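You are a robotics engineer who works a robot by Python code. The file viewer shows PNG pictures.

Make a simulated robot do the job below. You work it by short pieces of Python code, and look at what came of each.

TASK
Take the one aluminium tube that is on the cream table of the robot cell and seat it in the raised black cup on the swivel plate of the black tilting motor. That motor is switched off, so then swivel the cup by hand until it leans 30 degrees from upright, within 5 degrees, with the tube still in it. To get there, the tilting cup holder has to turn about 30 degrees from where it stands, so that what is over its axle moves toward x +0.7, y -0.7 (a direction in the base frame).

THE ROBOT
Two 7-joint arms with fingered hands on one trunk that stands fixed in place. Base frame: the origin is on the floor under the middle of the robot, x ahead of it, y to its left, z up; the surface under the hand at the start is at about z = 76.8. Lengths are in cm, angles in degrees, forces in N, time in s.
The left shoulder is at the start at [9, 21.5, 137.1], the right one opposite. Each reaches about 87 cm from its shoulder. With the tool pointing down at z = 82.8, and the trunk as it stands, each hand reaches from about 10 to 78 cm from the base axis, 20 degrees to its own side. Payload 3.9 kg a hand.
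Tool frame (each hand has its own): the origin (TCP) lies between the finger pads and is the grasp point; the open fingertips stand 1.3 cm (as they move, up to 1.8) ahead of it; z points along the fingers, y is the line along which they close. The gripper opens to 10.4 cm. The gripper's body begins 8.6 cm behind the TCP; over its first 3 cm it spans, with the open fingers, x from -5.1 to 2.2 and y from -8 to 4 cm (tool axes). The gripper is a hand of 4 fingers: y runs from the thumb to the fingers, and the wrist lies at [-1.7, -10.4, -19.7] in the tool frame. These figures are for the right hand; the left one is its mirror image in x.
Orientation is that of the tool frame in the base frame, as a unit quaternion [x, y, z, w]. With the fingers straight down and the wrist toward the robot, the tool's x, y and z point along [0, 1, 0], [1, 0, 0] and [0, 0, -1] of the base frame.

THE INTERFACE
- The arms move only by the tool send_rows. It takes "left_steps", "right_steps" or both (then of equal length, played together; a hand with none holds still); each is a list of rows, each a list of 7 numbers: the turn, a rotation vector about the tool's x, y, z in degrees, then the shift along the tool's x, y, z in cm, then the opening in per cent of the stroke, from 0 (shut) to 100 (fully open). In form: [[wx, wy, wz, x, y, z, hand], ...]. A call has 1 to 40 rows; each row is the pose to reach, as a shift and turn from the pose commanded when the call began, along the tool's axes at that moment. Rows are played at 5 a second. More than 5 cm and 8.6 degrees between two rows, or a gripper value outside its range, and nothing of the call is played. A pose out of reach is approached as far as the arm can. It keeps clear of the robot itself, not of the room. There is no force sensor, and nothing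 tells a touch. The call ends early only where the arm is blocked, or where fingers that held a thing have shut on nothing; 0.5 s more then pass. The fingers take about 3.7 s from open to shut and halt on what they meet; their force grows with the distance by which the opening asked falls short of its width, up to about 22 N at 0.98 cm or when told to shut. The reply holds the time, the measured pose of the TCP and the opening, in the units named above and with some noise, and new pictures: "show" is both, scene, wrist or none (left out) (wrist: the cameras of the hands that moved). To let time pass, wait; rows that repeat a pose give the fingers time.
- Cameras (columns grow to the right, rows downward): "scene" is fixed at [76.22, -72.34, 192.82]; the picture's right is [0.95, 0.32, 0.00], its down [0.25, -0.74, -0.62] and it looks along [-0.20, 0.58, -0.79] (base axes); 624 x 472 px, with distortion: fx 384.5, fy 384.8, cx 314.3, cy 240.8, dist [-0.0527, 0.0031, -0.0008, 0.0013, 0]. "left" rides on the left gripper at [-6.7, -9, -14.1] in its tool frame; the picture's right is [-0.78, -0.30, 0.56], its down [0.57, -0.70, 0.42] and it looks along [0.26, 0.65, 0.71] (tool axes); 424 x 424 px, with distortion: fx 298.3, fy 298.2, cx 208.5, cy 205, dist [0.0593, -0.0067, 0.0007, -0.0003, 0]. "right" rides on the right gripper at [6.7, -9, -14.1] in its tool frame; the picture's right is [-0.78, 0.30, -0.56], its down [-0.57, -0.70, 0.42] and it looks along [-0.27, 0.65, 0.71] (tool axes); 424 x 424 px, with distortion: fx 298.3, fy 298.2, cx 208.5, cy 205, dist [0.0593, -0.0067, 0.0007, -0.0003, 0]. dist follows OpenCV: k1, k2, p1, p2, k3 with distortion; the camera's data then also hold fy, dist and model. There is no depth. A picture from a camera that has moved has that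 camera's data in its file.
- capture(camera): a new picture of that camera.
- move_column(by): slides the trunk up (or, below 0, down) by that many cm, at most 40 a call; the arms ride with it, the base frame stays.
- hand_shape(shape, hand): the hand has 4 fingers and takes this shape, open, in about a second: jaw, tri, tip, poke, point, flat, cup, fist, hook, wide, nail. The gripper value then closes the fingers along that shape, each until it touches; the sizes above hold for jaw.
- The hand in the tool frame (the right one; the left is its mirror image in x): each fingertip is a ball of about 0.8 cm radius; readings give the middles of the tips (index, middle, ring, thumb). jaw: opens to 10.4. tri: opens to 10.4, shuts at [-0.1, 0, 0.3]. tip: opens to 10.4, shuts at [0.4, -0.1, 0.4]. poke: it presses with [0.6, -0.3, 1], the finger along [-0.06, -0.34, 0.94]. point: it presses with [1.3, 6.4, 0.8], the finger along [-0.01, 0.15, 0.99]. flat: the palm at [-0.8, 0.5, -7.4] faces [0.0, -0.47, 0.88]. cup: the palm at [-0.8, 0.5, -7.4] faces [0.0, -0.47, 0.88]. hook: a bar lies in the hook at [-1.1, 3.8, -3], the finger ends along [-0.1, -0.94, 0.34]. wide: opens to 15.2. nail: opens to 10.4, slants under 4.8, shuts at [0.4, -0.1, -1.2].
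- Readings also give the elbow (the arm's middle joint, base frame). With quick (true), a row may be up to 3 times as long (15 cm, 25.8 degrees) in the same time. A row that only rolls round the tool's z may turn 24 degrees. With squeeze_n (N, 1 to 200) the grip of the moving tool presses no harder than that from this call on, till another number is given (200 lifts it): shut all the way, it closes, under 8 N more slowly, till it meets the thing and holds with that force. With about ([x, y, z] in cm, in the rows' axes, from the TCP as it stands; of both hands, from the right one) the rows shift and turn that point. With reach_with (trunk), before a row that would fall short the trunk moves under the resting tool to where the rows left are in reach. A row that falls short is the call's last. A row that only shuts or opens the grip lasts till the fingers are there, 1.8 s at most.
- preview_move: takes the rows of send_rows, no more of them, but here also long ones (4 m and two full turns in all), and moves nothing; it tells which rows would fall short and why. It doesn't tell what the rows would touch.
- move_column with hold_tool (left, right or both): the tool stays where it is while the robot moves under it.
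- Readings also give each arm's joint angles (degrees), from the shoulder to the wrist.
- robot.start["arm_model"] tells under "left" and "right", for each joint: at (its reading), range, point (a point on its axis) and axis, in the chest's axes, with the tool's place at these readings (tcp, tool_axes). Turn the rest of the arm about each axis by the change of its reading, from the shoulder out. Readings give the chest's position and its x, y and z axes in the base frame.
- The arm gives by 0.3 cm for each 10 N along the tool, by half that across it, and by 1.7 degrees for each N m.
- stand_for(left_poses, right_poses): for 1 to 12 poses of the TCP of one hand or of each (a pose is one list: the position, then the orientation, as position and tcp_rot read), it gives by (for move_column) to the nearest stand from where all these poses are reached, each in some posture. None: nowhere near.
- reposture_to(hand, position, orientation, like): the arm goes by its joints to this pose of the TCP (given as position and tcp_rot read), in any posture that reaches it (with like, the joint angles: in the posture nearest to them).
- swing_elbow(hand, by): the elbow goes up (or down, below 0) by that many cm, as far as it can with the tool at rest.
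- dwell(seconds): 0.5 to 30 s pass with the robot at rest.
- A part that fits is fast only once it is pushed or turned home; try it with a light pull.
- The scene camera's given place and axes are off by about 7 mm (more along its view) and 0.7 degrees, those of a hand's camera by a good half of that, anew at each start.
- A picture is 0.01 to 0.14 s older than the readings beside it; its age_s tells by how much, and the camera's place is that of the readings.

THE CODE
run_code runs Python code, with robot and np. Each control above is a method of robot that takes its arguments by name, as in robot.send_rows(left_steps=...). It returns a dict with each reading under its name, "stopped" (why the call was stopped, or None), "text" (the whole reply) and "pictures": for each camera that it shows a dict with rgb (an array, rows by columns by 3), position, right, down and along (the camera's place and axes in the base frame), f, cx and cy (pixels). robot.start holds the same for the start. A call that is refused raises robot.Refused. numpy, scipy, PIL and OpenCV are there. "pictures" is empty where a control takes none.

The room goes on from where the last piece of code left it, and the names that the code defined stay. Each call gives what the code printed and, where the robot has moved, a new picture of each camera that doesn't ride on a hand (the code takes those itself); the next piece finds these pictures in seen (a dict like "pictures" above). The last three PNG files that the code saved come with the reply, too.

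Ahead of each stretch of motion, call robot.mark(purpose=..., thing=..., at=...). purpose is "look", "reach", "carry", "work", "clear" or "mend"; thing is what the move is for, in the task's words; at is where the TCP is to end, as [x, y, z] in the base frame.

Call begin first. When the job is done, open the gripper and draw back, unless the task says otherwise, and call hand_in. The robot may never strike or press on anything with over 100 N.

Request:
begin()

```text
The code runs in /workdir/runs/start0.
time_s: 0.0
left_position: [55.0, 10.34, 148.36]
left_tcp_rot: [0.707, 0.707, 0.0, 0.0]
left_opening: 10.37
left_shape: jaw
left_fingertips: [[-1.21, 5.9, 0.31], [1.14, 6.03, 0.37], [3.42, 5.97, -0.03], [-0.04, -5.98, 0.06]]
left_joint angles: [106.1, 62.1, -53.8, 82.1, -96.9, 100.0, -137.3]
left_elbow: [29.78, 37.18, 149.86]
right_position: [45.57, -29.47, 142.49]
right_tcp_rot: [0.708, 0.706, 0.0, -0.001]
right_opening: 10.38
right_shape: jaw
right_fingertips: [[1.21, 5.88, 0.35], [-1.13, 6.0, 0.49], [-3.53, 5.86, 0.01], [0.04, -6.06, 0.06]]
right_joint angles: [50.0, 103.5, -9.0, 105.3, -79.7, 89.8, -153.2]
right_elbow: [12.17, -49.36, 144.49]
trunk travel left (down, up): [-79.9, 14.1]
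chest position: [-0.04, -0.03, 134.7]
chest axes: [[1.0, -0.0002, -0.0002], [0.0002, 1.0, 0.0001], [0.0002, -0.0001, 1.0]]
at 0 s; pictures: scene
```

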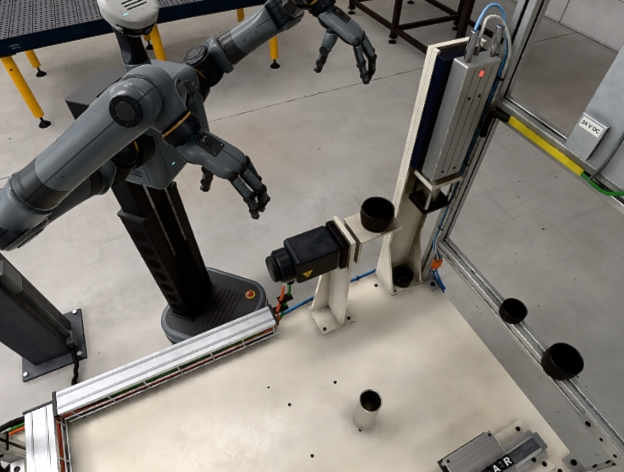

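```python
from PIL import Image
import cv2, json
print(robot.start.keys())
print(robot.start['arm_model'])
P={}
for c in ['scene','left','right']:
    r=robot.capture(camera=c)
    p=r['pictures'][c]; P[c]=p
    print(c,{k:v for k,v in p.items() if k!='rgb'})
    im=Image.fromarray(p['rgb']); im.resize((im.width*2,im.height*2),Image.LANCZOS).save(f'{c}0.png')
```

```text
dict_keys(['stopped', 'text', 'time_s', 'left_position', 'left_tcp_rot', 'left_opening', 'left_shape', 'left_fingertips', 'left_joint angles', 'left_elbow', 'right_position', 'right_tcp_rot', 'right_opening', 'right_shape', 'right_fingertips', 'right_joint angles', 'right_elbow', 'trunk travel left (down, up)', 'chest position', 'chest axes', 'pictures', 'arm_model'])
{'left': {'at': [106.09, 62.12, -53.76, 82.1, -96.88, 100.0, -137.31], 'range': [[-66.0, 170.0], [-23.0, 147.0], [-147.0, 147.0], [2.0, 144.0], [-164.0, 164.0], [-115.0, 115.0], [-172.0, 172.0]], 'point': [[6.98, 15.36, 0.01], [8.95, 21.54, 2.51], [14.85, 26.89, 5.95], [29.76, 37.11, 15.53], [36.77, 31.96, 22.75], [44.41, 11.95, 33.55], [47.72, 11.95, 29.16]], 'axis': [[0.0001, -0.9554, -0.2954], [-0.2773, -0.2839, 0.9179], [-0.6801, -0.6168, -0.3962], [0.6248, -0.205, -0.7534], [-0.4733, 0.668, -0.5743], [0.5417, 0.7348, 0.4082], [-0.602, 0.0002, 0.7985]], 'slides': [False, False, False, False, False, False, False], 'tcp': [54.85, 10.27, 13.9], 'tool_axes': [[0.0003, 1.0, 0.0], [1.0, -0.0003, 0.0002], [0.0002, 0.0, -1.0]]}, 'right': {'at': [49.98, 103.47, -9.05, 105.25, -79.68, 89.77, -153.15], 'range': [[-66.0, 170.0], [-23.0, 147.0], [-147.0, 147.0], [2.0, 144.0], [-164.0, 164.0], [-115.0, 115.0], [-172.0, 172.0]], 'point': [[6.98, -15.34, 0.01], [8.55, -22.08, 0.71], [8.98, -30.46, 2.92], [12.23, -49.4, 9.95], [20.77, -47.1, 16.99], [35.14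, -31.17, 27.71], [38.45, -31.17, 23.31]], 'axis': [[-0.0001, -0.9553, 0.2956], [-0.6429, -0.2264, -0.7318], [0.0496, -0.9656, 0.2551], [-0.6538, 0.1617, 0.7392], [0.7154, 0.4504, 0.5342], [-0.3596, 0.8929, -0.2711], [0.6019, 0.0, -0.7985]], 'slides': [False, False, False, False, False, False, False], 'tcp': [45.59, -29.48, 8.05], 'tool_axes': [[0.0011, 1.0, 0.0008], [1.0, -0.0011, 0.0002], [0.0002, 0.0008, -1.0]]}}
scene {'position': array([ 76.22, -72.34, 192.82]), 'right': array([0.9466, 0.3225, 0.    ]), 'down': array([ 0.2536, -0.7443, -0.6178]), 'along': array([-0.1992,  0.5848, -0.7863]), 'f': 384.5, 'cx': 314.3, 'cy': 240.8, 'fy': 384.8, 'dist': array([-0.0527,  0.0031, -0.0008,  0.0013,  0.    ]), 'model': 'radial', 'age_s': 0.108}
left {'position': array([ 45.83,   3.69, 162.49]), 'right': array([-0.2967, -0.7764, -0.556 ]), 'down': array([-0.7014,  0.5723, -0.4248]), 'along': array([ 0.648 ,  0.2639, -0.7144]), 'f': 298.3, 'cx': 208.5, 'cy': 205.0, 'fy': 298.2, 'dist': array([ 0.0593, -0.0067,  0.0007, -0.0003,  0.    ]), 'model': 'radial', 'age_s': 0.108}
right {'position': array([ 36.69, -22.91, 156.71]), 'right': array([ 0.2946, -0.7766,  0.5569]), 'down': array([-0.7016, -0.5714, -0.4257]), 'along': array([ 0.6488, -0.2653, -0.7133]), 'f': 298.3, 'cx': 208.5, 'cy': 205.0, 'fy': 298.2, 'dist': array([ 0.0593, -0.0067,  0.0007, -0.0003,  0.    ]), 'model': 'radial', 'age_s': 0.111}
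at 0 s; pictures: scene0.png, left0.png, right0.png
```

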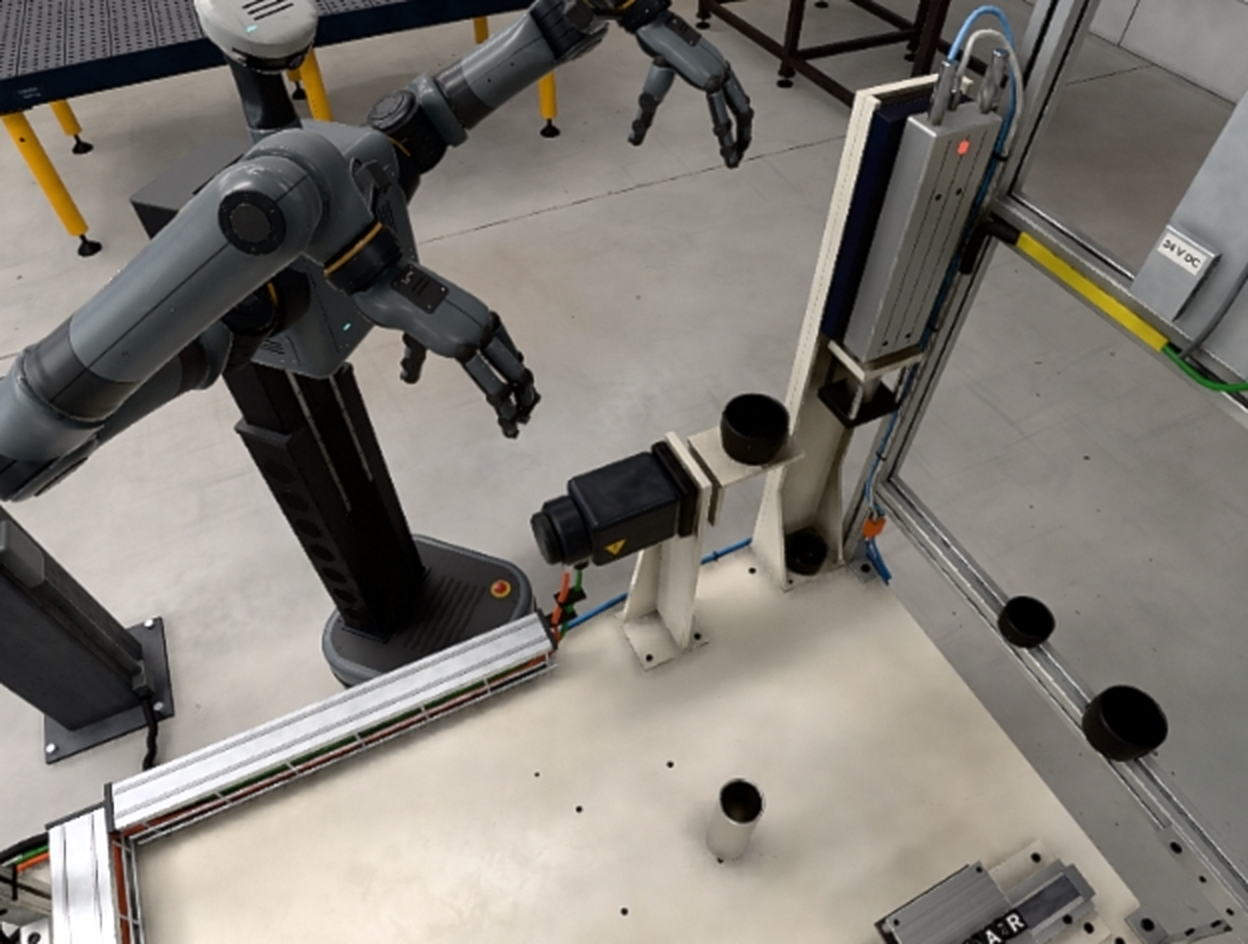

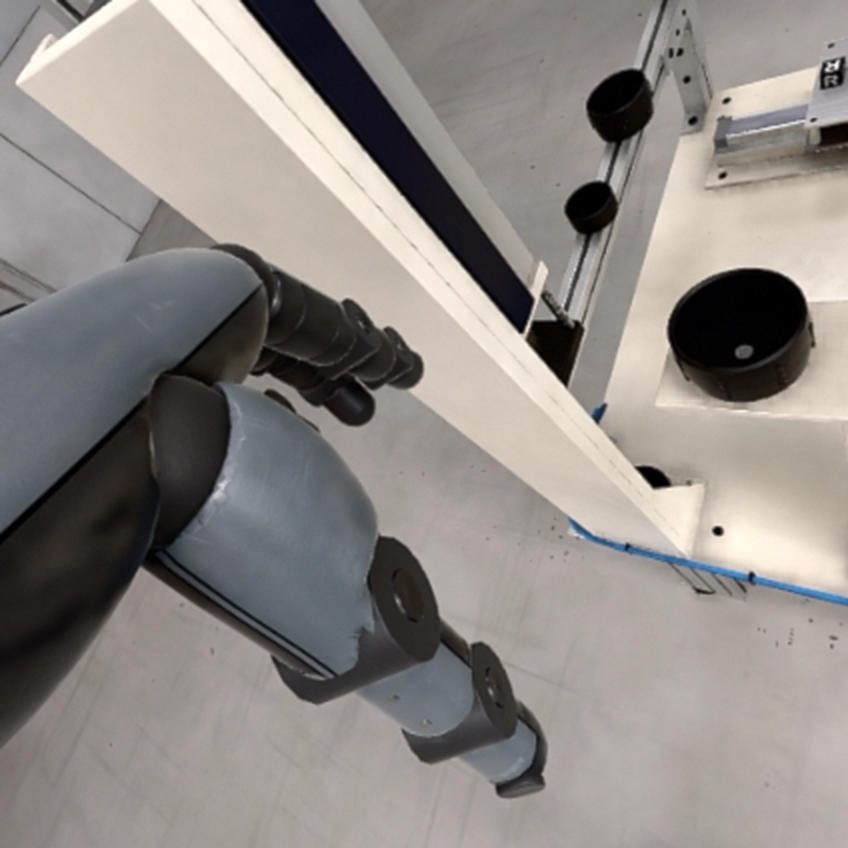

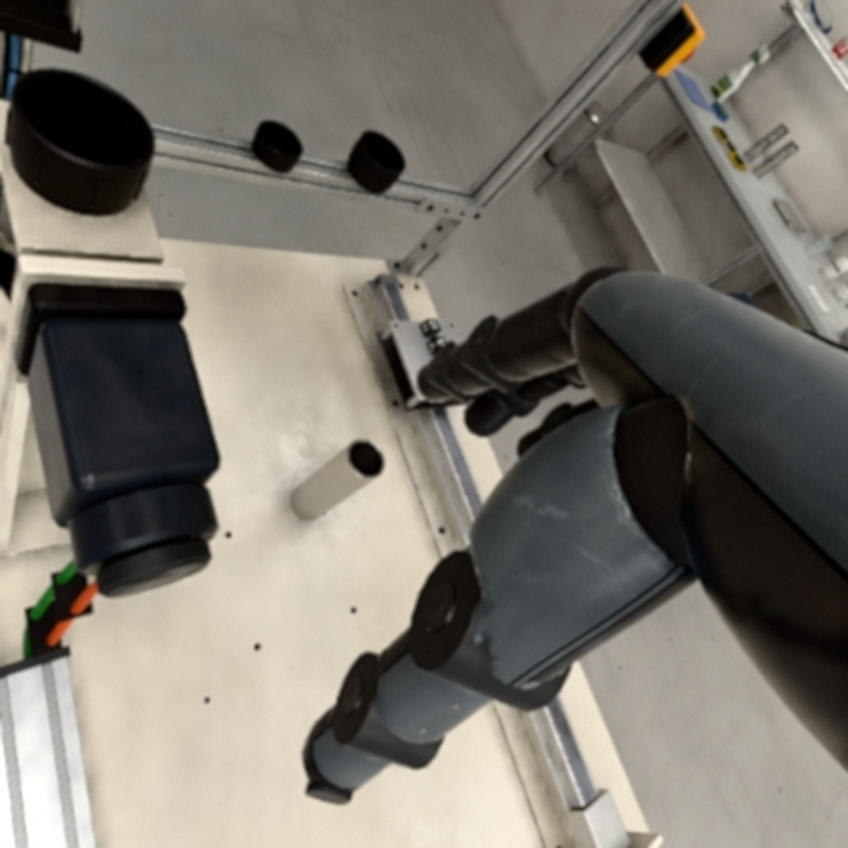

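```python
from scipy.spatial.transform import Rotation as Rot
from scipy.optimize import least_squares
from PIL import ImageDraw
def K(p): return np.array([[p['f'],0,p['cx']],[0,p['fy'],p['cy']],[0,0,1.]])
def RC(p): return np.array([p['right'],p['down'],p['along']])
def ray(p,u,v):
    n=cv2.undistortPoints(np.array([[[u,v]]],float),K(p),np.array(p['dist']))[0,0]
    d=RC(p).T@np.array([n[0],n[1],1.]); return np.array(p['position']),d/np.linalg.norm(d)
def proj(p,X):
    X=np.atleast_2d(X).astype(float); Xc=(X-p['position'])@RC(p).T
    return cv2.projectPoints(Xc,np.zeros(3),np.zeros(3),K(p),np.array(p['dist']))[0][:,0]
def onz(p,u,v,z):
    o,d=ray(p,u,v); return o+d*(z-o[2])/d[2]
def tri(*obs):
    A=np.zeros((3,3));b=np.zeros(3);rs=[]
    for p,u,v in obs:
        o,d=ray(p,u,v);M=np.eye(3)-np.outer(d,d);A+=M;b+=M@o;rs.append((o,M))
    X=np.linalg.solve(A,b); return X,[round(float(np.linalg.norm(M@(X-o))),2) for o,M in rs]
def crop(p,box,name,s=8,gamma=1.,pts=None,grid=10):
    x0,y0,x1,y1=box
    a=p['rgb'].astype(float)/255; a=(a**gamma*255).astype(np.uint8)
    im=Image.fromarray(a).crop(box).resize(((x1-x0)*s,(y1-y0)*s),Image.BICUBIC)
    d=ImageDraw.Draw(im)
    for x in range((x0//grid+1)*grid,x1,grid):
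        X=(x-x0+.5)*s; d.line([X,0,X,8],fill='red'); d.text((X+2,8),str(x),fill='red')
        for y in range((y0//grid+1)*grid,y1,grid):
            Y=(y-y0+.5)*s; d.ellipse([X-1,Y-1,X+1,Y+1],fill='cyan')
    for y in range((y0//grid+1)*grid,y1,grid):
        Y=(y-y0+.5)*s; d.line([0,Y,8,Y],fill='red'); d.text((10,Y-5),str(y),fill='red')
    if pts is not None:
        for u,v in pts:
            X=(u-x0+.5)*s;Y=(v-y0+.5)*s; d.ellipse([X-1.5,Y-1.5,X+1.5,Y+1.5],fill='lime')
    if name: im.save(name)
    return im
np.set_printoptions(precision=2,suppress=True)
crop(P['scene'],(255,180,415,340),'a.png',s=6,gamma=.6)
crop(P['scene'],(335,375,400,440),'b.png',s=12)
crop(P['right'],(130,205,205,275),'c.png',s=12)
```

```text
at 0 s; pictures: a.png, b.png, c.png
```

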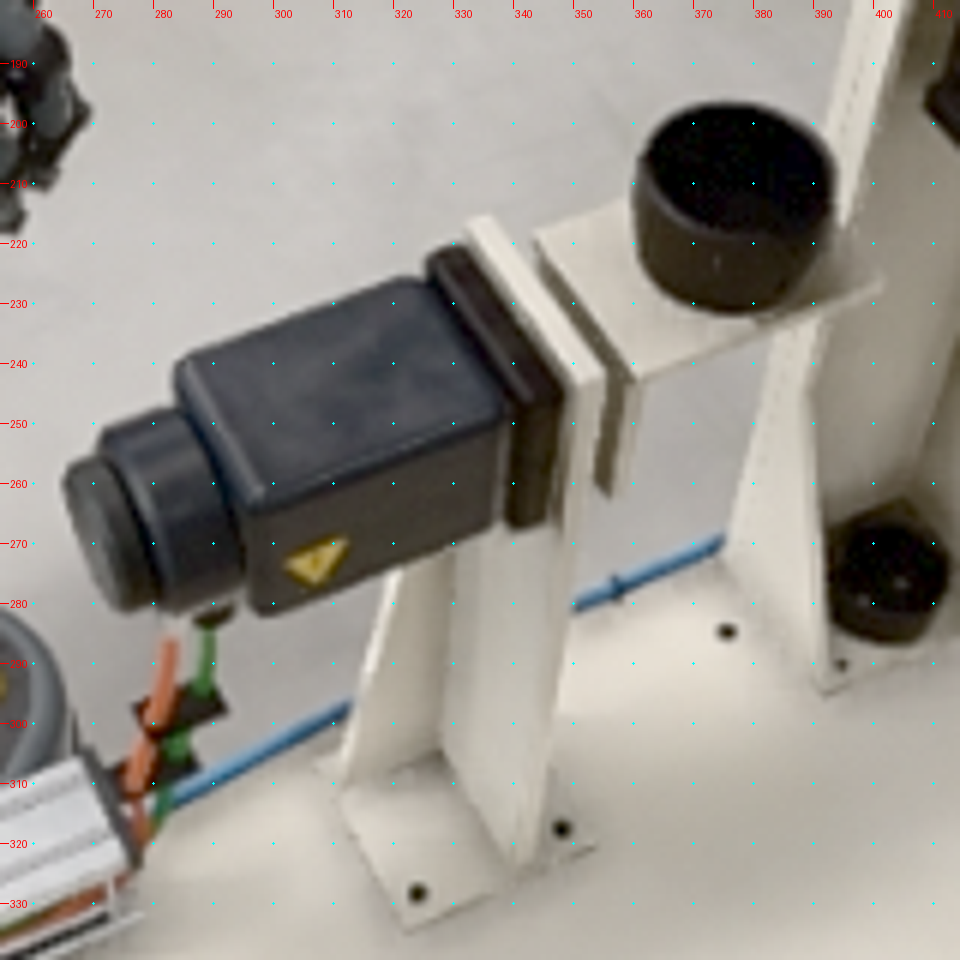

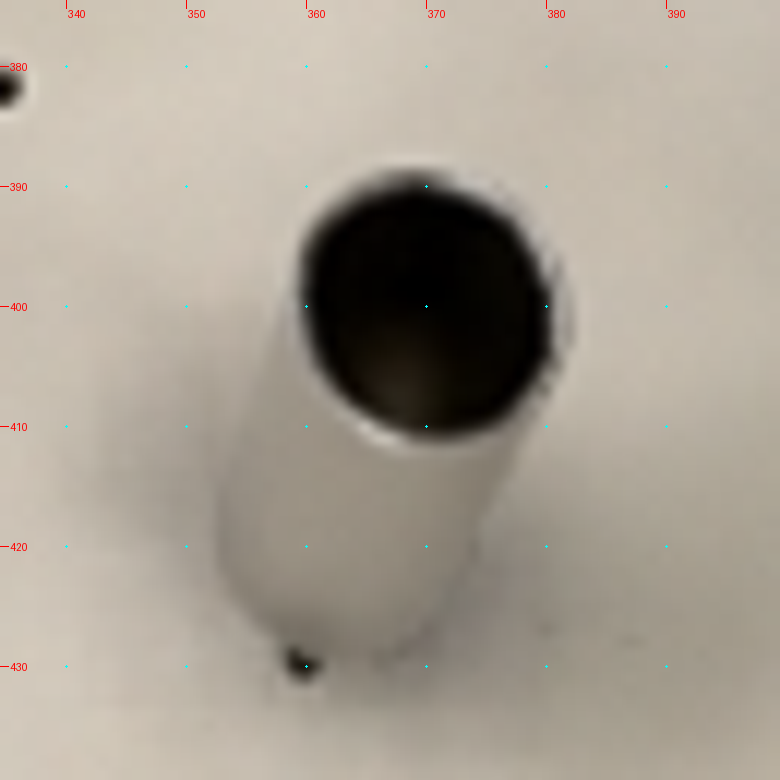

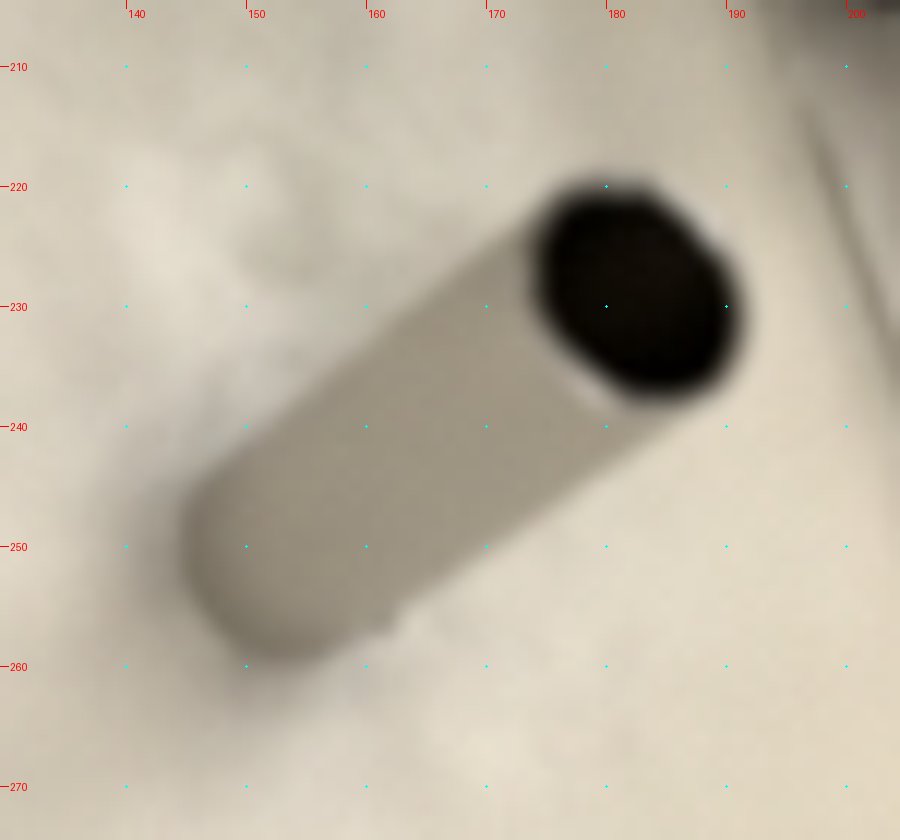

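```python
S,L,R=P['scene'],P['left'],P['right']
print('tube top',tri((S,370,400.3),(R,182.6,228.8)))
print('tube bottom',tri((S,363.2,419.5),(R,152.8,251)), onz(S,363.2,419.5,76.8), onz(R,152.8,251,76.8))
# holes
for a,b in [((334.7,382),(113.7,267)),((268.3,386.8),(103,349.5)),((289.3,404),(128.3,323)),((312,455.3),(176.3,304.7))]:
    print(tri((S,*a),(R,*b)))
crop(R,(0,20,120,180),'a.png',s=6,gamma=.6)
crop(L,(315,120,424,225),'b.png',s=9,gamma=.6)
crop(R,(0,130,130,310),'c.png',s=5,gamma=.6)
```

```text
tube top (array([ 80.67, -42.07,  94.7 ]), [0.29, 0.29])
tube bottom (array([ 80.95, -42.19,  75.98]), [0.29, 0.29]) [ 80.72 -42.61  76.8 ] [ 80.73 -41.81  76.8 ]
(array([ 70.2 , -34.57,  76.44]), [0.41, 0.41])
(array([ 51.88, -42.49,  76.52]), [0.36, 0.36])
(array([ 59.57, -45.12,  76.66]), [0.33, 0.33])
(array([ 70.18, -55.74,  76.48]), [0.33, 0.33])
at 0 s; pictures: a.png, b.png, c.png
```

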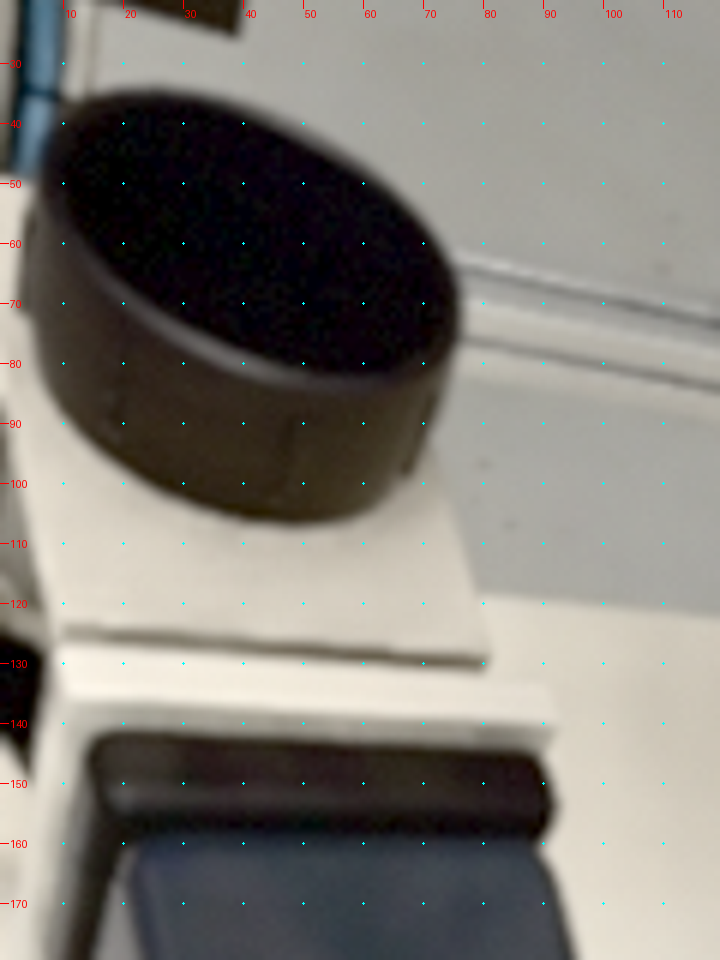

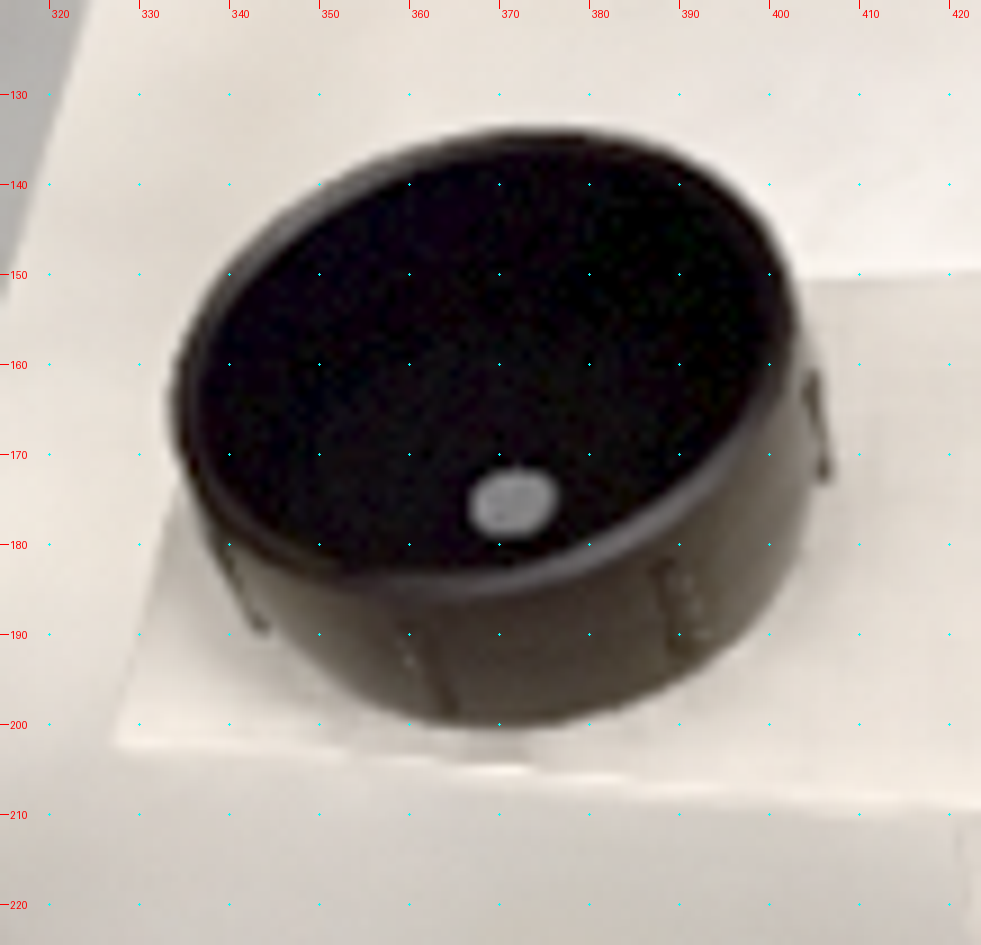

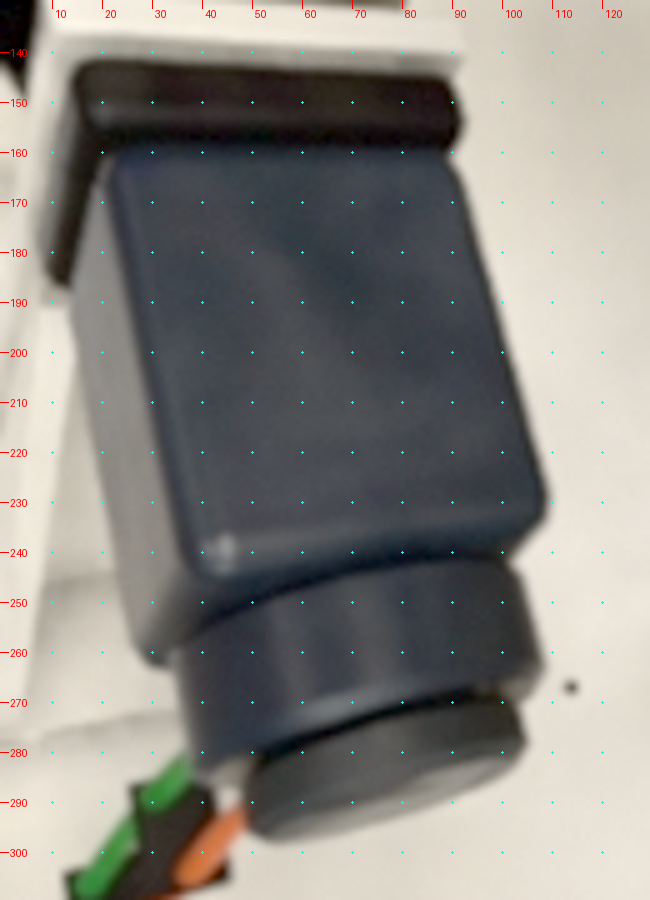

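```python
rimL=[(333.5,164),(340,149),(350,140),(360,136),(375,133.7),(390,137),(400,145),(403,156),(398,169),(390,177),(380,182.5),(365,185.8),(350,184.5),(340,179)]
rimR=[(6.5,48),(12,38),(26,34.3),(40,36.5),(55,43),(68,53),(76,66),(75,77),(66,83.5),(53,85),(38,81.5),(24,73.5),(12,62)]
rimS=[(360.5,208),(364,200.5),(376,196.5),(387,200),(393.5,210),(390,217),(379,220.5),(367,217)]
def fitrim(sets,x0):
    def f(x):
        return [np.linalg.norm(onz(p,u,v,x[2])[:2]-x[:2])-x[3] for p,pts in sets for u,v in pts]
    r=least_squares(f,x0); return r.x,np.std(r.fun)
for sets in [[(L,rimL),(R,rimR)],[(L,rimL),(S,rimS)],[(S,rimS),(R,rimR)],[(L,rimL),(R,rimR),(S,rimS)]]:
    print(fitrim(sets,[70,-10,120,4]))
print('plate corner near-left',tri((S,343.5,218.5),(R,9.5,123.5)))
print('plate corner near-right',tri((S,359.5,243),(R,81,128.5)))
print('post top',tri((S,332.3,216.5),(R,10,135.5)),tri((S,350.5,244),(R,92,140.5)))
print('motor end',tri((S,271.5,269),(R,76,288)))
print('motor top corners',tri((S,284.5,241),(R,40,241)),tri((S,297,262),(R,107,231)))
```

```text
(array([ 70.69,  -5.64, 123.42,   4.13]), np.float64(0.12373886867983953))
(array([ 70.47,  -5.88, 123.52,   4.1 ]), np.float64(0.31413144375922214))
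(array([ 70.16,  -5.97, 123.71,   4.04]), np.float64(0.2503160002458252))
(array([ 70.44,  -5.79, 123.56,   4.09]), np.float64(0.2673995928878606))
plate corner near-left (array([ 62.2 ,  -7.51, 118.47]), [0.16, 0.16])
plate corner near-right (array([ 68.23, -13.84, 118.62]), [0.35, 0.35])
post top (array([ 59.65,  -9.3 , 120.19]), [0.14, 0.14]) (array([ 66.39, -16.24, 120.2 ]), [0.2, 0.2])
motor end (array([ 49.44, -26.1 , 115.  ]), [0.01, 0.01])
motor top corners (array([ 50.73, -19.62, 118.94]), [0.19, 0.19]) (array([ 55.94, -25.04, 119.63]), [0.08, 0.08])
at 0 s; pictures: none, as the robot has not moved
```

```python
tS=[(359.6,398),(362,392.5),(369,389.7),(376,392),(380.3,400),(378.5,407),(371,411.2),(364,408.5),(360.5,403.5)]
tR=[(173.8,226),(176,221),(181,219.5),(186,221.5),(190.5,227),(191.3,232),(189,237),(184,238.5),(179,236),(175,231.5)]
print('tube inner',fitrim([(S,tS),(R,tR)],[80,-42,95,2.5]))
def dist_to_vertical(p,u,v,c):
    o,d=ray(p,u,v); n=np.cross(d,[0,0,1.]); n/=np.linalg.norm(n); return (np.array([*c,0])-o)@n
for p,pts in [(R,[(160,233.3),(170,225.3),(150,241.8),(170,250),(180,243.5)]),(S,[(356,406),(353,416),(377,413),(374,420)])]:
    print([round(dist_to_vertical(p,u,v,(80.75,-42.1)),2) for u,v in pts])
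print('col top corner',tri((S,428.5,46),(L,8.5,39.5)))
print('col foot', onz(L,344,279,77.8), onz(S,376,273,77.8), onz(L,284,258,77.8), onz(L,351,241,77.8),onz(S,392,295,77.8))
print('hole',tri((S,375.6,284.7),(L,358.6,265.2)))
print('plate far corners', onz(L,327.3,202,118.6), onz(S,401.5,226.5,118.6))
print('bolt',[onz(L,371.5,175.3,z) for z in (118.6,119,119.5,120)])
def pose_R(yaw,pitch,roll=0):
    # side grasp for right hand: tool x up, z at azimuth yaw, pitched down
    z=np.array([np.cos(np.radians(yaw)),np.sin(np.radians(yaw)),0]);x=np.array([0,0,1.]);y=np.cross(z,x)
    R0=Rot.from_matrix(np.c_[x,y,z])
    return R0*Rot.from_rotvec([0,-pitch,0],degrees=True)*Rot.from_rotvec([0,0,roll],degrees=True)
for yaw in (0,15,30):
    for pitch in (0,15,30):
        Rr=pose_R(yaw,pitch)
        try: print(yaw,pitch,Rr.as_matrix()[:,2],robot.stand_for(right_poses=[[80.75,-42.1,90.5,*Rr.as_quat()]])['text'])
        except Exception as e: print(e)
```

```text
tube inner (array([ 80.65, -42.08,  94.85,   2.61]), np.float64(0.20519098490662233))
[np.float64(3.06), np.float64(3.03), np.float64(2.96), np.float64(-2.44), np.float64(-2.52)]
[np.float64(3.05), np.float64(3.0), np.float64(-2.62), np.float64(-2.75)]
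col top corner (array([ 72.6 ,  12.89, 157.7 ]), [2.17, 2.17])
col foot [73.12  8.15 77.8 ] [72.67  6.47 77.8 ] [86.78 19.14 77.8 ] [80.85  0.88 77.8 ] [79.96 -0.59 77.8 ]
hole (array([74.17,  2.83, 76.6 ]), [0.64, 0.64])
plate far corners [ 71.23   1.4  118.6 ] [ 76.85  -5.66 118.6 ]
bolt [array([ 71.01,  -5.78, 118.6 ]), array([ 70.78,  -5.69, 119.  ]), array([ 70.49,  -5.59, 119.5 ]), array([ 70.2 ,  -5.48, 120.  ])]
0 0 [1. 0. 0.] by: -40.0
0 15 [ 0.97  0.   -0.26] by: -40.0
0 30 [ 0.87  0.   -0.5 ] by: -30.0
15 0 [0.97 0.26 0.  ] by: -40.0
15 15 [ 0.93  0.25 -0.26] by: -40.0
15 30 [ 0.84  0.22 -0.5 ] by: -30.0
30 0 [ 0.87  0.5  -0.  ] by: -40.0
30 15 [ 0.84  0.48 -0.26] by: -40.0
30 30 [ 0.75  0.43 -0.5 ] by: -30.0
at 0 s; pictures: scene
```

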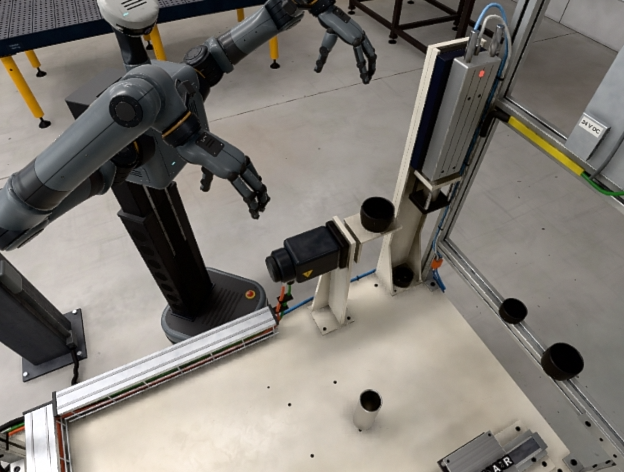

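```python
from scipy.spatial.transform import Slerp
from scipy.interpolate import CubicSpline
AM=robot.start['arm_model']
def fk(side,q,chest):
    m=AM[side];T=np.eye(4);pts=[]
    for i in range(7):
        p=np.array(m['point'][i]);a=np.array(m['axis'][i]);a/=np.linalg.norm(a)
        pts.append(T[:3,:3]@p+T[:3,3]+chest)
        Rm=Rot.from_rotvec(a*np.radians(q[i]-m['at'][i])).as_matrix()
        Ti=np.eye(4);Ti[:3,:3]=Rm;Ti[:3,3]=p-Rm@p;T=T@Ti
    return T[:3,:3]@np.array(m['tcp'])+T[:3,3]+chest,Rot.from_matrix(T[:3,:3]@np.array(m['tool_axes']).T),np.array(pts)
def ik(side,p,Rr,q0,chest):
    rg=np.array(AM[side]['range'])
    def f(q):
        a,b,_=fk(side,q,chest)
        return np.r_[a-p,(b*Rr.inv()).as_rotvec()*30,(q-q0)*0.01]
    r=least_squares(f,np.clip(q0,rg[:,0]+1.1,rg[:,1]-1.1),bounds=(rg[:,0]+1,rg[:,1]-1))
    return r.x,np.linalg.norm(r.fun[:6])
cmd={s:(np.array(robot.start[s+'_position']),Rot.from_quat([.70711,.70711,0,0])) for s in('left','right')}
last=robot.start
def path(side,way,R1,n=None,step=3.5,rstep=6.5,start=None):
    p0,R0=start or cmd[side]
    W=np.array([p0]+[np.array(w,float) for w in way])
    s=np.r_[0,np.cumsum(np.linalg.norm(np.diff(W,axis=0),axis=1)+1e-6)]
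    cs=CubicSpline(s/s[-1],W,bc_type='natural')
    ang=np.degrees((R0.inv()*R1).magnitude())
    if n is None: n=max(3,int(np.ceil(1.3*max(s[-1]/step,ang/rstep))))
    t=np.arange(1,n+1)/n; t=0.4*t+0.6*(3*t**2-2*t**3); t[-1]=1
    sl=Slerp([0,1],Rot.concatenate([R0,R1]))
    return [(cs(x),sl(x)) for x in t]
def rows(side,poses,g):
    p0,R0=cmd[side]; g=np.broadcast_to(g,len(poses))
    return [[*map(float,(R0.inv()*Rr).as_rotvec(degrees=True)),*map(float,R0.inv().apply(p-p0)),float(gg)] for (p,Rr),gg in zip(poses,g)]
def go(side,poses,g,**kw):
    global last
    last=robot.send_rows(**{side+'_steps':rows(side,poses,g)},**kw)
    if last['stopped'] is None: cmd[side]=poses[-1]
    else: cmd[side]=(np.array(last[side+'_position']),Rot.from_quat(last[side+'_tcp_rot']))
    print('stopped',last['stopped'],'want',poses[-1][0],poses[-1][1].as_quat().round(3).tolist()); print(last['text']); return last
def sim(side,poses,q,chest,every=4):
    for i,(p,Rr) in enumerate(poses):
        q,e=ik(side,p,Rr,np.array(q,float),chest);pts=fk(side,q,chest)[2]
        if i%every==0 or i==len(poses)-1: print(p.round(1),q.round(0),round(e,2),'elb',pts[3].round(0),'wr',pts[5].round(0))
    return q
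Rg=pose_R(25,18); G=np.array([80.75,-42.2,90.8]); zg=Rg.as_matrix()[:,2]
DZ=-30
pre=G-11*zg
ch=np.array([0,0,134.5])
ps=path('right',[pre-[0,0,DZ]],Rg)
q=sim('right',ps,robot.start['right_joint angles'],ch)
print('approach')
q=sim('right',path('right',[G+0.6*zg],Rg,start=(pre,Rg)),q,ch+[0,0,DZ],1)
print(robot.preview_move(right_steps=rows('right',ps,100)))
```

```text
[ 46.2 -29.9 142. ] [  45.  109.  -10.  105.  -75.   83. -153.] 0.03 elb [ 10. -49. 146.] wr [ 35. -32. 161.]
[ 50.9 -33.  138.7] [  49.  123.  -32.  108.  -65.   54. -149.] 0.01 elb [  5. -47. 149.] wr [ 37. -37. 156.]
[ 57.5 -37.5 134. ] [  43.  122.  -43.  106.  -68.   30. -133.] 0.0 elb [  6. -48. 149.] wr [ 40. -41. 147.]
[ 64.4 -42.  129.1] [  38.  109.  -43.   98. -101.   18.  -89.] 0.03 elb [ 11. -50. 144.] wr [ 44. -44. 138.]
[ 69.7 -45.6 125.3] [  31.   93.  -32.   91. -139.   23.  -48.] 0.01 elb [ 15. -50. 137.] wr [ 48. -45. 131.]
[ 71.3 -46.6 124.2] [  29.   87.  -29.   88. -147.   25.  -42.] 0.0 elb [ 16. -50. 134.] wr [ 49. -45. 129.]
approach
[ 72.7 -46.   93.7] [  32.   83.  -30.   85. -148.   25.  -44.] 0.0 elb [ 17. -50. 103.] wr [ 51. -45.  98.]
[ 75.  -44.9  92.9] [  36.   78.  -32.   81. -149.   26.  -47.] 0.0 elb [ 19. -49. 102.] wr [ 53. -44.  97.]
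[ 77.6 -43.7  91.9] [  41.   72.  -34.   75. -151.   26.  -49.] 0.0 elb [ 22. -47. 100.] wr [ 56. -42.  96.]
[ 79.8 -42.6  91.1] [  44.   67.  -36.   70. -152.   25.  -51.] 0.0 elb [ 24. -46.  99.] wr [ 58. -41.  96.]
[ 81.3 -42.   90.6] [  47.   64.  -37.   66. -153.   25.  -52.] 0.0 elb [ 25. -45.  99.] wr [ 59. -41.  95.]
{'stopped': None, 'text': 'every row is in reach\nright fingertips at the last pose, as now bent (base frame): [[74.4, -51.7, 125.4], [73.9, -52.1, 123.2], [72.8, -52.5, 121.0], [68.8, -41.2, 124.3]]', 'every row is in reach': '', 'right fingertips at the last pose, as now bent (base frame)': [[74.4, -51.7, 125.4], [73.9, -52.1, 123.2], [72.8, -52.5, 121.0], [68.8, -41.2, 124.3]], 'pictures': {}}
at 0 s; pictures: scene
```

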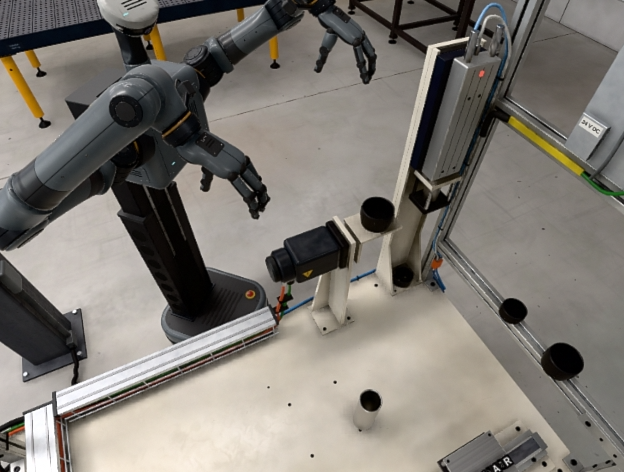

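```python
print('duct corner',tri((S,274,322),(R,33.5,328)))
print('dark post foot',onz(S,55,345,0))
print('black plate',tri((S,424,213),(R,39,25)),tri((S,424,213),(L,284,192)))
print('col top',tri((S,428.5,46),(L,72,0)))
DZ=-25
ps=path('right',[pre-[0,0,DZ]],Rg)
q=sim('right',ps,robot.start['right_joint angles'],ch)
q=sim('right',path('right',[G+0.6*zg],Rg,start=(pre,Rg)),q,ch+[0,0,DZ],2)
print('carry')
q=sim('right',path('right',[[78,-38,130],[73,-20,140],[70.5,-5.8,141]],pose_R(50,18),start=(G+[0,0,20],Rg)),q,ch+[0,0,-5],3)
for p,Rr in ps[::3]: print(p.round(0),'thumb',(p+Rr.apply([0,-6.9,0])).round(0),'ring',(p+Rr.apply([-5,6,0])).round(0),'cam',(p+Rr.apply([6.7,-9,-14.1])).round(0))
```

```text
duct corner (array([ 48.05, -26.25,  86.12]), [0.48, 0.48])
dark post foot [-82.12 -41.83   0.  ]
black plate (array([ 81.67,   1.79, 117.89]), [0.19, 0.19]) (array([ 81.86,   6.34, 112.84]), [0.17, 0.17])
col top (array([ 72.91,   8.4 , 157.93]), [0.56, 0.56])
[ 46.2 -29.9 141.9] [  46.  110.  -11.  106.  -75.   82. -153.] 0.04 elb [ 10. -49. 146.] wr [ 35. -32. 161.]
[ 50.9 -33.  137.6] [  49.  124.  -34.  109.  -65.   52. -149.] 0.01 elb [  5. -47. 150.] wr [ 37. -37. 155.]
[ 57.5 -37.5 131.6] [  42.  121.  -45.  107.  -70.   26. -132.] 0.01 elb [  7. -48. 148.] wr [ 40. -41. 145.]
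[ 64.4 -42.  125.4] [  36.  107.  -44.   99. -112.   16.  -80.] 0.04 elb [ 11. -50. 143.] wr [ 44. -44. 134.]
[ 69.7 -45.6 120.6] [  25.   87.  -28.   90. -149.   22.  -44.] 0.01 elb [ 15. -50. 134.] wr [ 48. -45. 126.]
[ 71.3 -46.6 119.2] [  23.   80.  -25.   87. -156.   24.  -39.] 0.0 elb [ 16. -50. 131.] wr [ 49. -45. 124.]
[ 72.7 -46.   93.7] [  27.   77.  -26.   84. -157.   24.  -41.] 0.0 elb [ 17. -49. 105.] wr [ 51. -45.  98.]
[ 77.6 -43.7  91.9] [  36.   67.  -31.   73. -159.   24.  -46.] 0.0 elb [ 22. -47. 102.] wr [ 56. -42.  96.]
[ 81.3 -42.   90.6] [  43.   59.  -34.   63. -161.   22.  -48.] 0.0 elb [ 26. -44. 101.] wr [ 59. -41.  95.]
carry
[ 80.6 -42.1 112.2] [  43.   62.  -35.   65. -157.   22.  -49.] 0.0 elb [ 25. -45. 122.] wr [ 59. -41. 117.]
[ 79.9 -41.6 118.6] [  48.   70.  -40.   69. -142.   23.  -58.] 0.01 elb [ 24. -46. 126.] wr [ 58. -42. 123.]
[ 78.7 -39.7 126.9] [  54.   77.  -42.   73. -124.   25.  -71.] 0.01 elb [ 23. -47. 130.] wr [ 57. -41. 131.]
[ 76.6 -33.9 134.2] [  60.   80.  -41.   80. -118.   33.  -74.] 0.0 elb [ 23. -47. 132.] wr [ 55. -37. 139.]
[ 74.1 -24.8 138.8] [  66.   78.  -39.   89. -122.   43.  -68.] 0.0 elb [ 24. -46. 134.] wr [ 53. -30. 143.]
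[ 72.1 -15.6 140.6] [  72.   71.  -40.   94. -127.   51.  -62.] 0.0 elb [ 27. -44. 134.] wr [ 51. -22. 145.]
[ 71.   -8.7 141. ] [  76.   64.  -42.   95. -131.   55.  -58.] 0.0 elb [ 30. -42. 134.] wr [ 50. -16. 145.]
[ 70.5  -5.8 141. ] [  78.   61.  -43.   95. -133.   57.  -57.] 0.0 elb [ 31. -40. 134.] wr [ 50. -14. 145.]
[ 46. -30. 142.] thumb [ 39. -30. 142.] ring [ 52. -35. 142.] cam [ 37. -23. 156.]
[ 49. -32. 139.] thumb [ 43. -31. 138.] ring [ 55. -38. 139.] cam [ 40. -26. 153.]
[ 54. -35. 135.] thumb [ 48. -33. 134.] ring [ 58. -42. 134.] cam [ 44. -31. 149.]
[ 59. -39. 130.] thumb [ 54. -35. 129.] ring [ 62. -46. 128.] cam [ 48. -35. 143.]
[ 64. -42. 125.] thumb [ 60. -37. 124.] ring [ 66. -49. 122.] cam [ 52. -39. 138.]
[ 69. -45. 122.] thumb [ 65. -39. 121.] ring [ 70. -51. 117.] cam [ 55. -42. 133.]
[ 71. -47. 119.] thumb [ 68. -40. 119.] ring [ 72. -53. 114.] cam [ 57. -43. 130.]
at 0 s; pictures: none, as the robot has not moved
```

```python
Rg=pose_R(23,20); zg=Rg.as_matrix()[:,2]
pre=G-10.5*zg+[0,0,1.5]
tgt=pre-[0,0,DZ]
ps=path('right',[tgt],Rg)
print(robot.preview_move(right_steps=rows('right',ps,100))['text'])
robot.mark(purpose='reach',thing='aluminium tube',at=G.tolist())
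go('right',ps,100);
```

```text
every row is in reach
right fingertips at the last pose, as now bent (base frame): [[74.6, -51.3, 122.1], [74.0, -51.6, 119.9], [72.9, -52.0, 117.7], [69.4, -40.5, 121.0]]
stopped None want [ 71.67 -46.06 120.89] [0.803, 0.163, 0.562, -0.114]
time_s: 4.3
left_position: [55.04, 10.33, 148.34]
left_tcp_rot: [0.707, 0.707, 0.0, 0.0]
left_opening: 10.37
left_shape: jaw
left_fingertips: [[-1.21, 5.9, 0.31], [1.14, 6.03, 0.37], [3.42, 5.97, -0.03], [-0.04, -5.98, 0.06]]
left_joint angles: [106.0, 62.1, -53.8, 82.1, -96.9, 99.9, -137.3]
left_elbow: [29.81, 37.1, 150.19]
right_position: [71.75, -46.08, 120.97]
right_tcp_rot: [0.802, 0.162, 0.564, -0.116]
right_opening: 10.39
right_shape: jaw
right_fingertips: [[1.21, 5.88, 0.35], [-1.13, 6.0, 0.49], [-3.47, 6.02, 0.03], [0.04, -6.06, 0.06]]
right_joint angles: [15.1, 47.5, 12.7, 86.3, -149.0, 37.5, -89.6]
right_elbow: [16.87, -43.32, 117.14]
right joints allow a turn about the tool's z of: [140.0, -130.0]
trunk travel left (down, up): [-79.9, 14.1]
chest position: [-0.02, -0.03, 134.75]
chest axes: [[1.0, 0.0, -0.0003], [0.0, 1.0, 0.0001], [0.0003, -0.0001, 1.0]]
at 4 s; pictures: scene
```

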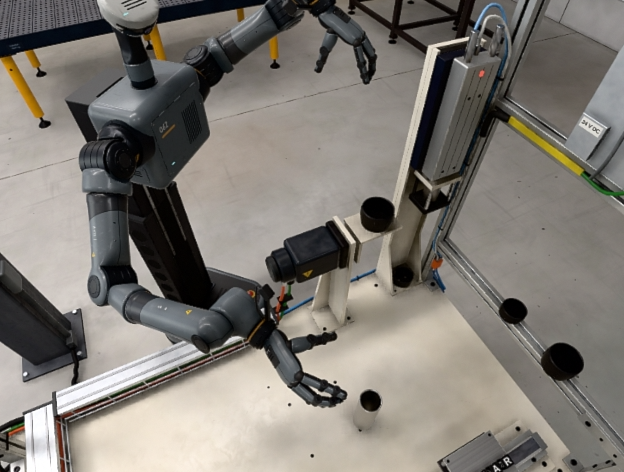

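```python
R1=robot.capture(camera='right')['pictures']['right']; S1=seen['scene']; st1=last
print(tri((S,270,305.5),(R,0,335)))
for dz in (-14,-17,-20):
    print(dz,robot.preview_move(right_steps=rows('right',[(G+1.0*zg-[0,0,dz],Rg)],100))['text'])
    sim('right',[(G+zg,Rg)],last['right_joint angles'],ch+[0,0,dz])
th=np.radians(np.arange(0,360,15))
def circ(c,r,n=(0,0,1)):
    n=np.array(n,float);a=np.cross(n,[1,0,0]);a/=np.linalg.norm(a);b=np.cross(n,a)
    return np.array(c)+r*(np.outer(np.cos(th),a)+np.outer(np.sin(th),b))
crop(R1,(0,0,424,424),'a.png',s=2,grid=50,pts=proj(R1,np.r_[circ([80.7,-42.1,94.9],2.78),circ([80.7,-42.1,76.8],2.78)]))
tips=np.array(last['right_position'])+Rot.from_quat(last['right_tcp_rot']).apply(last['right_fingertips'])
crop(S1,(280,315,390,440),'b.png',s=7,pts=proj(S1,tips),gamma=.7)
```

```text
(array([ 44.94, -22.12,  87.32]), [0.31, 0.31])
-14 every row is in reach
right fingertips at the last pose, as now bent (base frame): [[84.6, -47.0, 105.6], [84.0, -47.4, 103.4], [82.9, -47.9, 101.3], [79.4, -36.3, 104.6]]
[ 81.6 -41.8  90.5] [  34.   33.   -0.   44. -160.   10.  -91.] 0.04 elb [ 26. -36. 103.] wr [ 60. -40.  96.]
-17 every row is in reach
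right fingertips at the last pose, as now bent (base frame): [[84.6, -47.0, 108.6], [84.0, -47.4, 106.4], [82.9, -47.9, 104.3], [79.4, -36.3, 107.6]]
[ 81.6 -41.8  90.5] [  33.   34.    3.   51. -161.   15.  -92.] 0.03 elb [ 26. -36. 100.] wr [ 60. -40.  96.]
-20 every row is in reach
right fingertips at the last pose, as now bent (base frame): [[84.6, -47.0, 111.6], [84.0, -47.4, 109.4], [82.9, -47.9, 107.3], [79.4, -36.3, 110.6]]
[ 81.6 -41.8  90.5] [  33.   35.    4.   56. -161.   20.  -92.] 0.02 elb [ 26. -37.  97.] wr [ 60. -40.  96.]
at 4 s; pictures: scene, a.png, b.png
```

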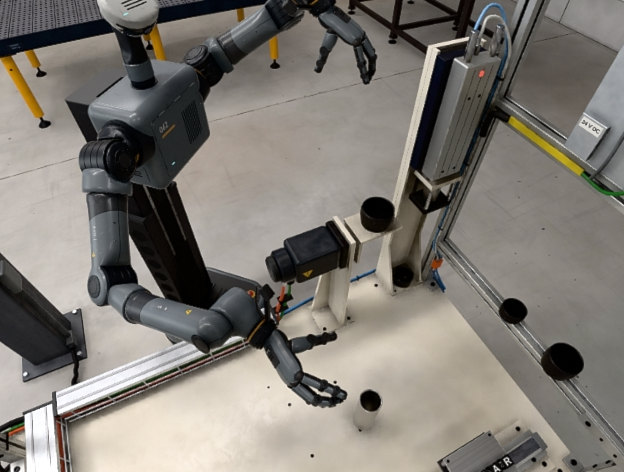

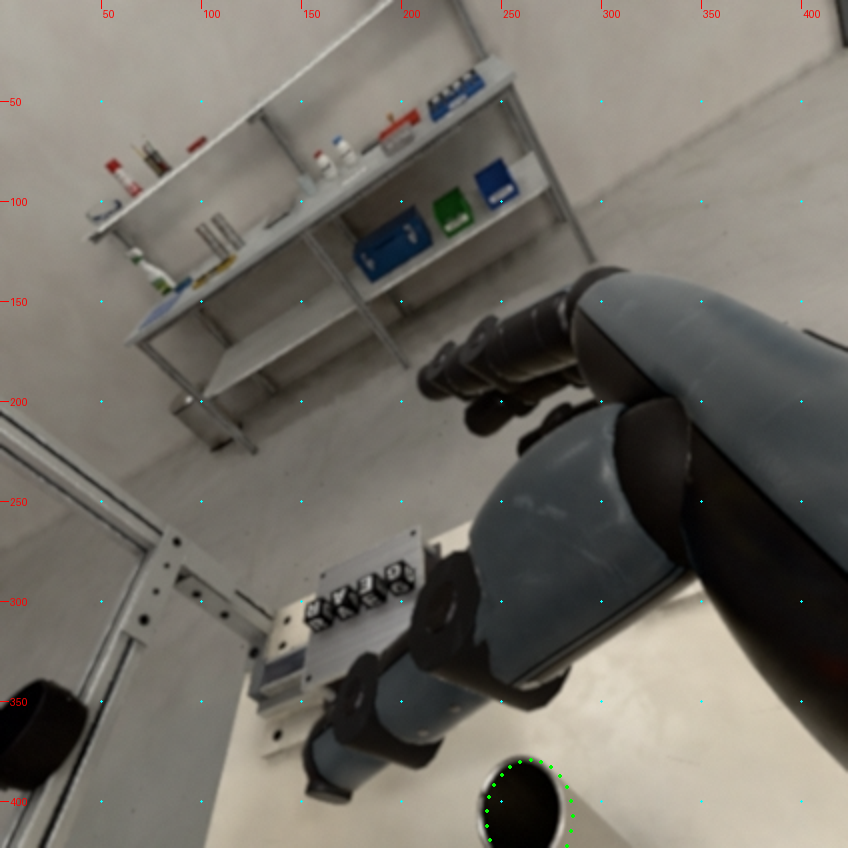

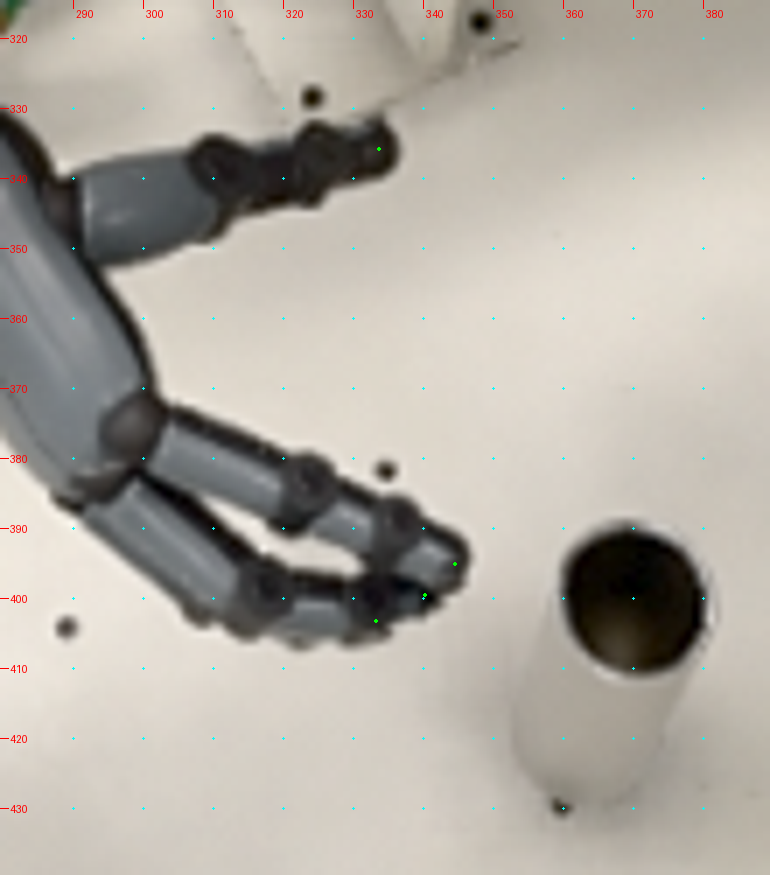

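```python
def column(by):
    global last
    z0=last['chest position'][2]
    last=robot.move_column(by=by); print(last['stopped']); print(last['text'])
    for s in cmd: cmd[s]=(cmd[s][0]+[0,0,by],cmd[s][1])
def cap(c): return robot.capture(camera=c)['pictures'][c]
column(-17)
R2=cap('right');L2=cap('left');st2=last
crop(R2,(0,0,424,424),'a.png',s=2,grid=50,pts=proj(R2,np.r_[circ([80.7,-42.1,94.9],2.78),circ([80.7,-42.1,76.8],2.78)]))
crop(L2,(0,0,424,424),'b.png',s=2,grid=50,pts=proj(L2,circ([70.6,-5.7,123.5],4.1)))
```

```text
None
time_s: 7.0
left_position: [54.91, 10.17, 131.5]
left_tcp_rot: [0.708, 0.706, 0.0, 0.0]
left_opening: 10.37
left_shape: jaw
left_fingertips: [[-1.21, 5.9, 0.31], [1.14, 6.03, 0.37], [3.42, 5.97, -0.03], [-0.04, -5.98, 0.06]]
left_joint angles: [106.3, 62.1, -54.0, 81.9, -96.8, 99.9, -137.4]
left_elbow: [29.92, 37.01, 133.24]
right_position: [71.68, -46.13, 104.15]
right_tcp_rot: [0.802, 0.162, 0.564, -0.116]
right_opening: 10.39
right_shape: jaw
right_fingertips: [[1.21, 5.88, 0.35], [-1.13, 6.0, 0.49], [-3.47, 6.02, 0.03], [0.04, -6.06, 0.06]]
right_joint angles: [15.2, 47.3, 13.0, 86.4, -149.0, 37.9, -89.9]
right_elbow: [16.61, -43.34, 100.23]
trunk travel left (down, up): [-62.9, 31.1]
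chest position: [0.02, -0.1, 117.59]
chest axes: [[1.0, 0.0, 0.0002], [0.0, 1.0, 0.0001], [-0.0002, -0.0001, 1.0]]
at 7 s; pictures: scene, a.png, b.png
```

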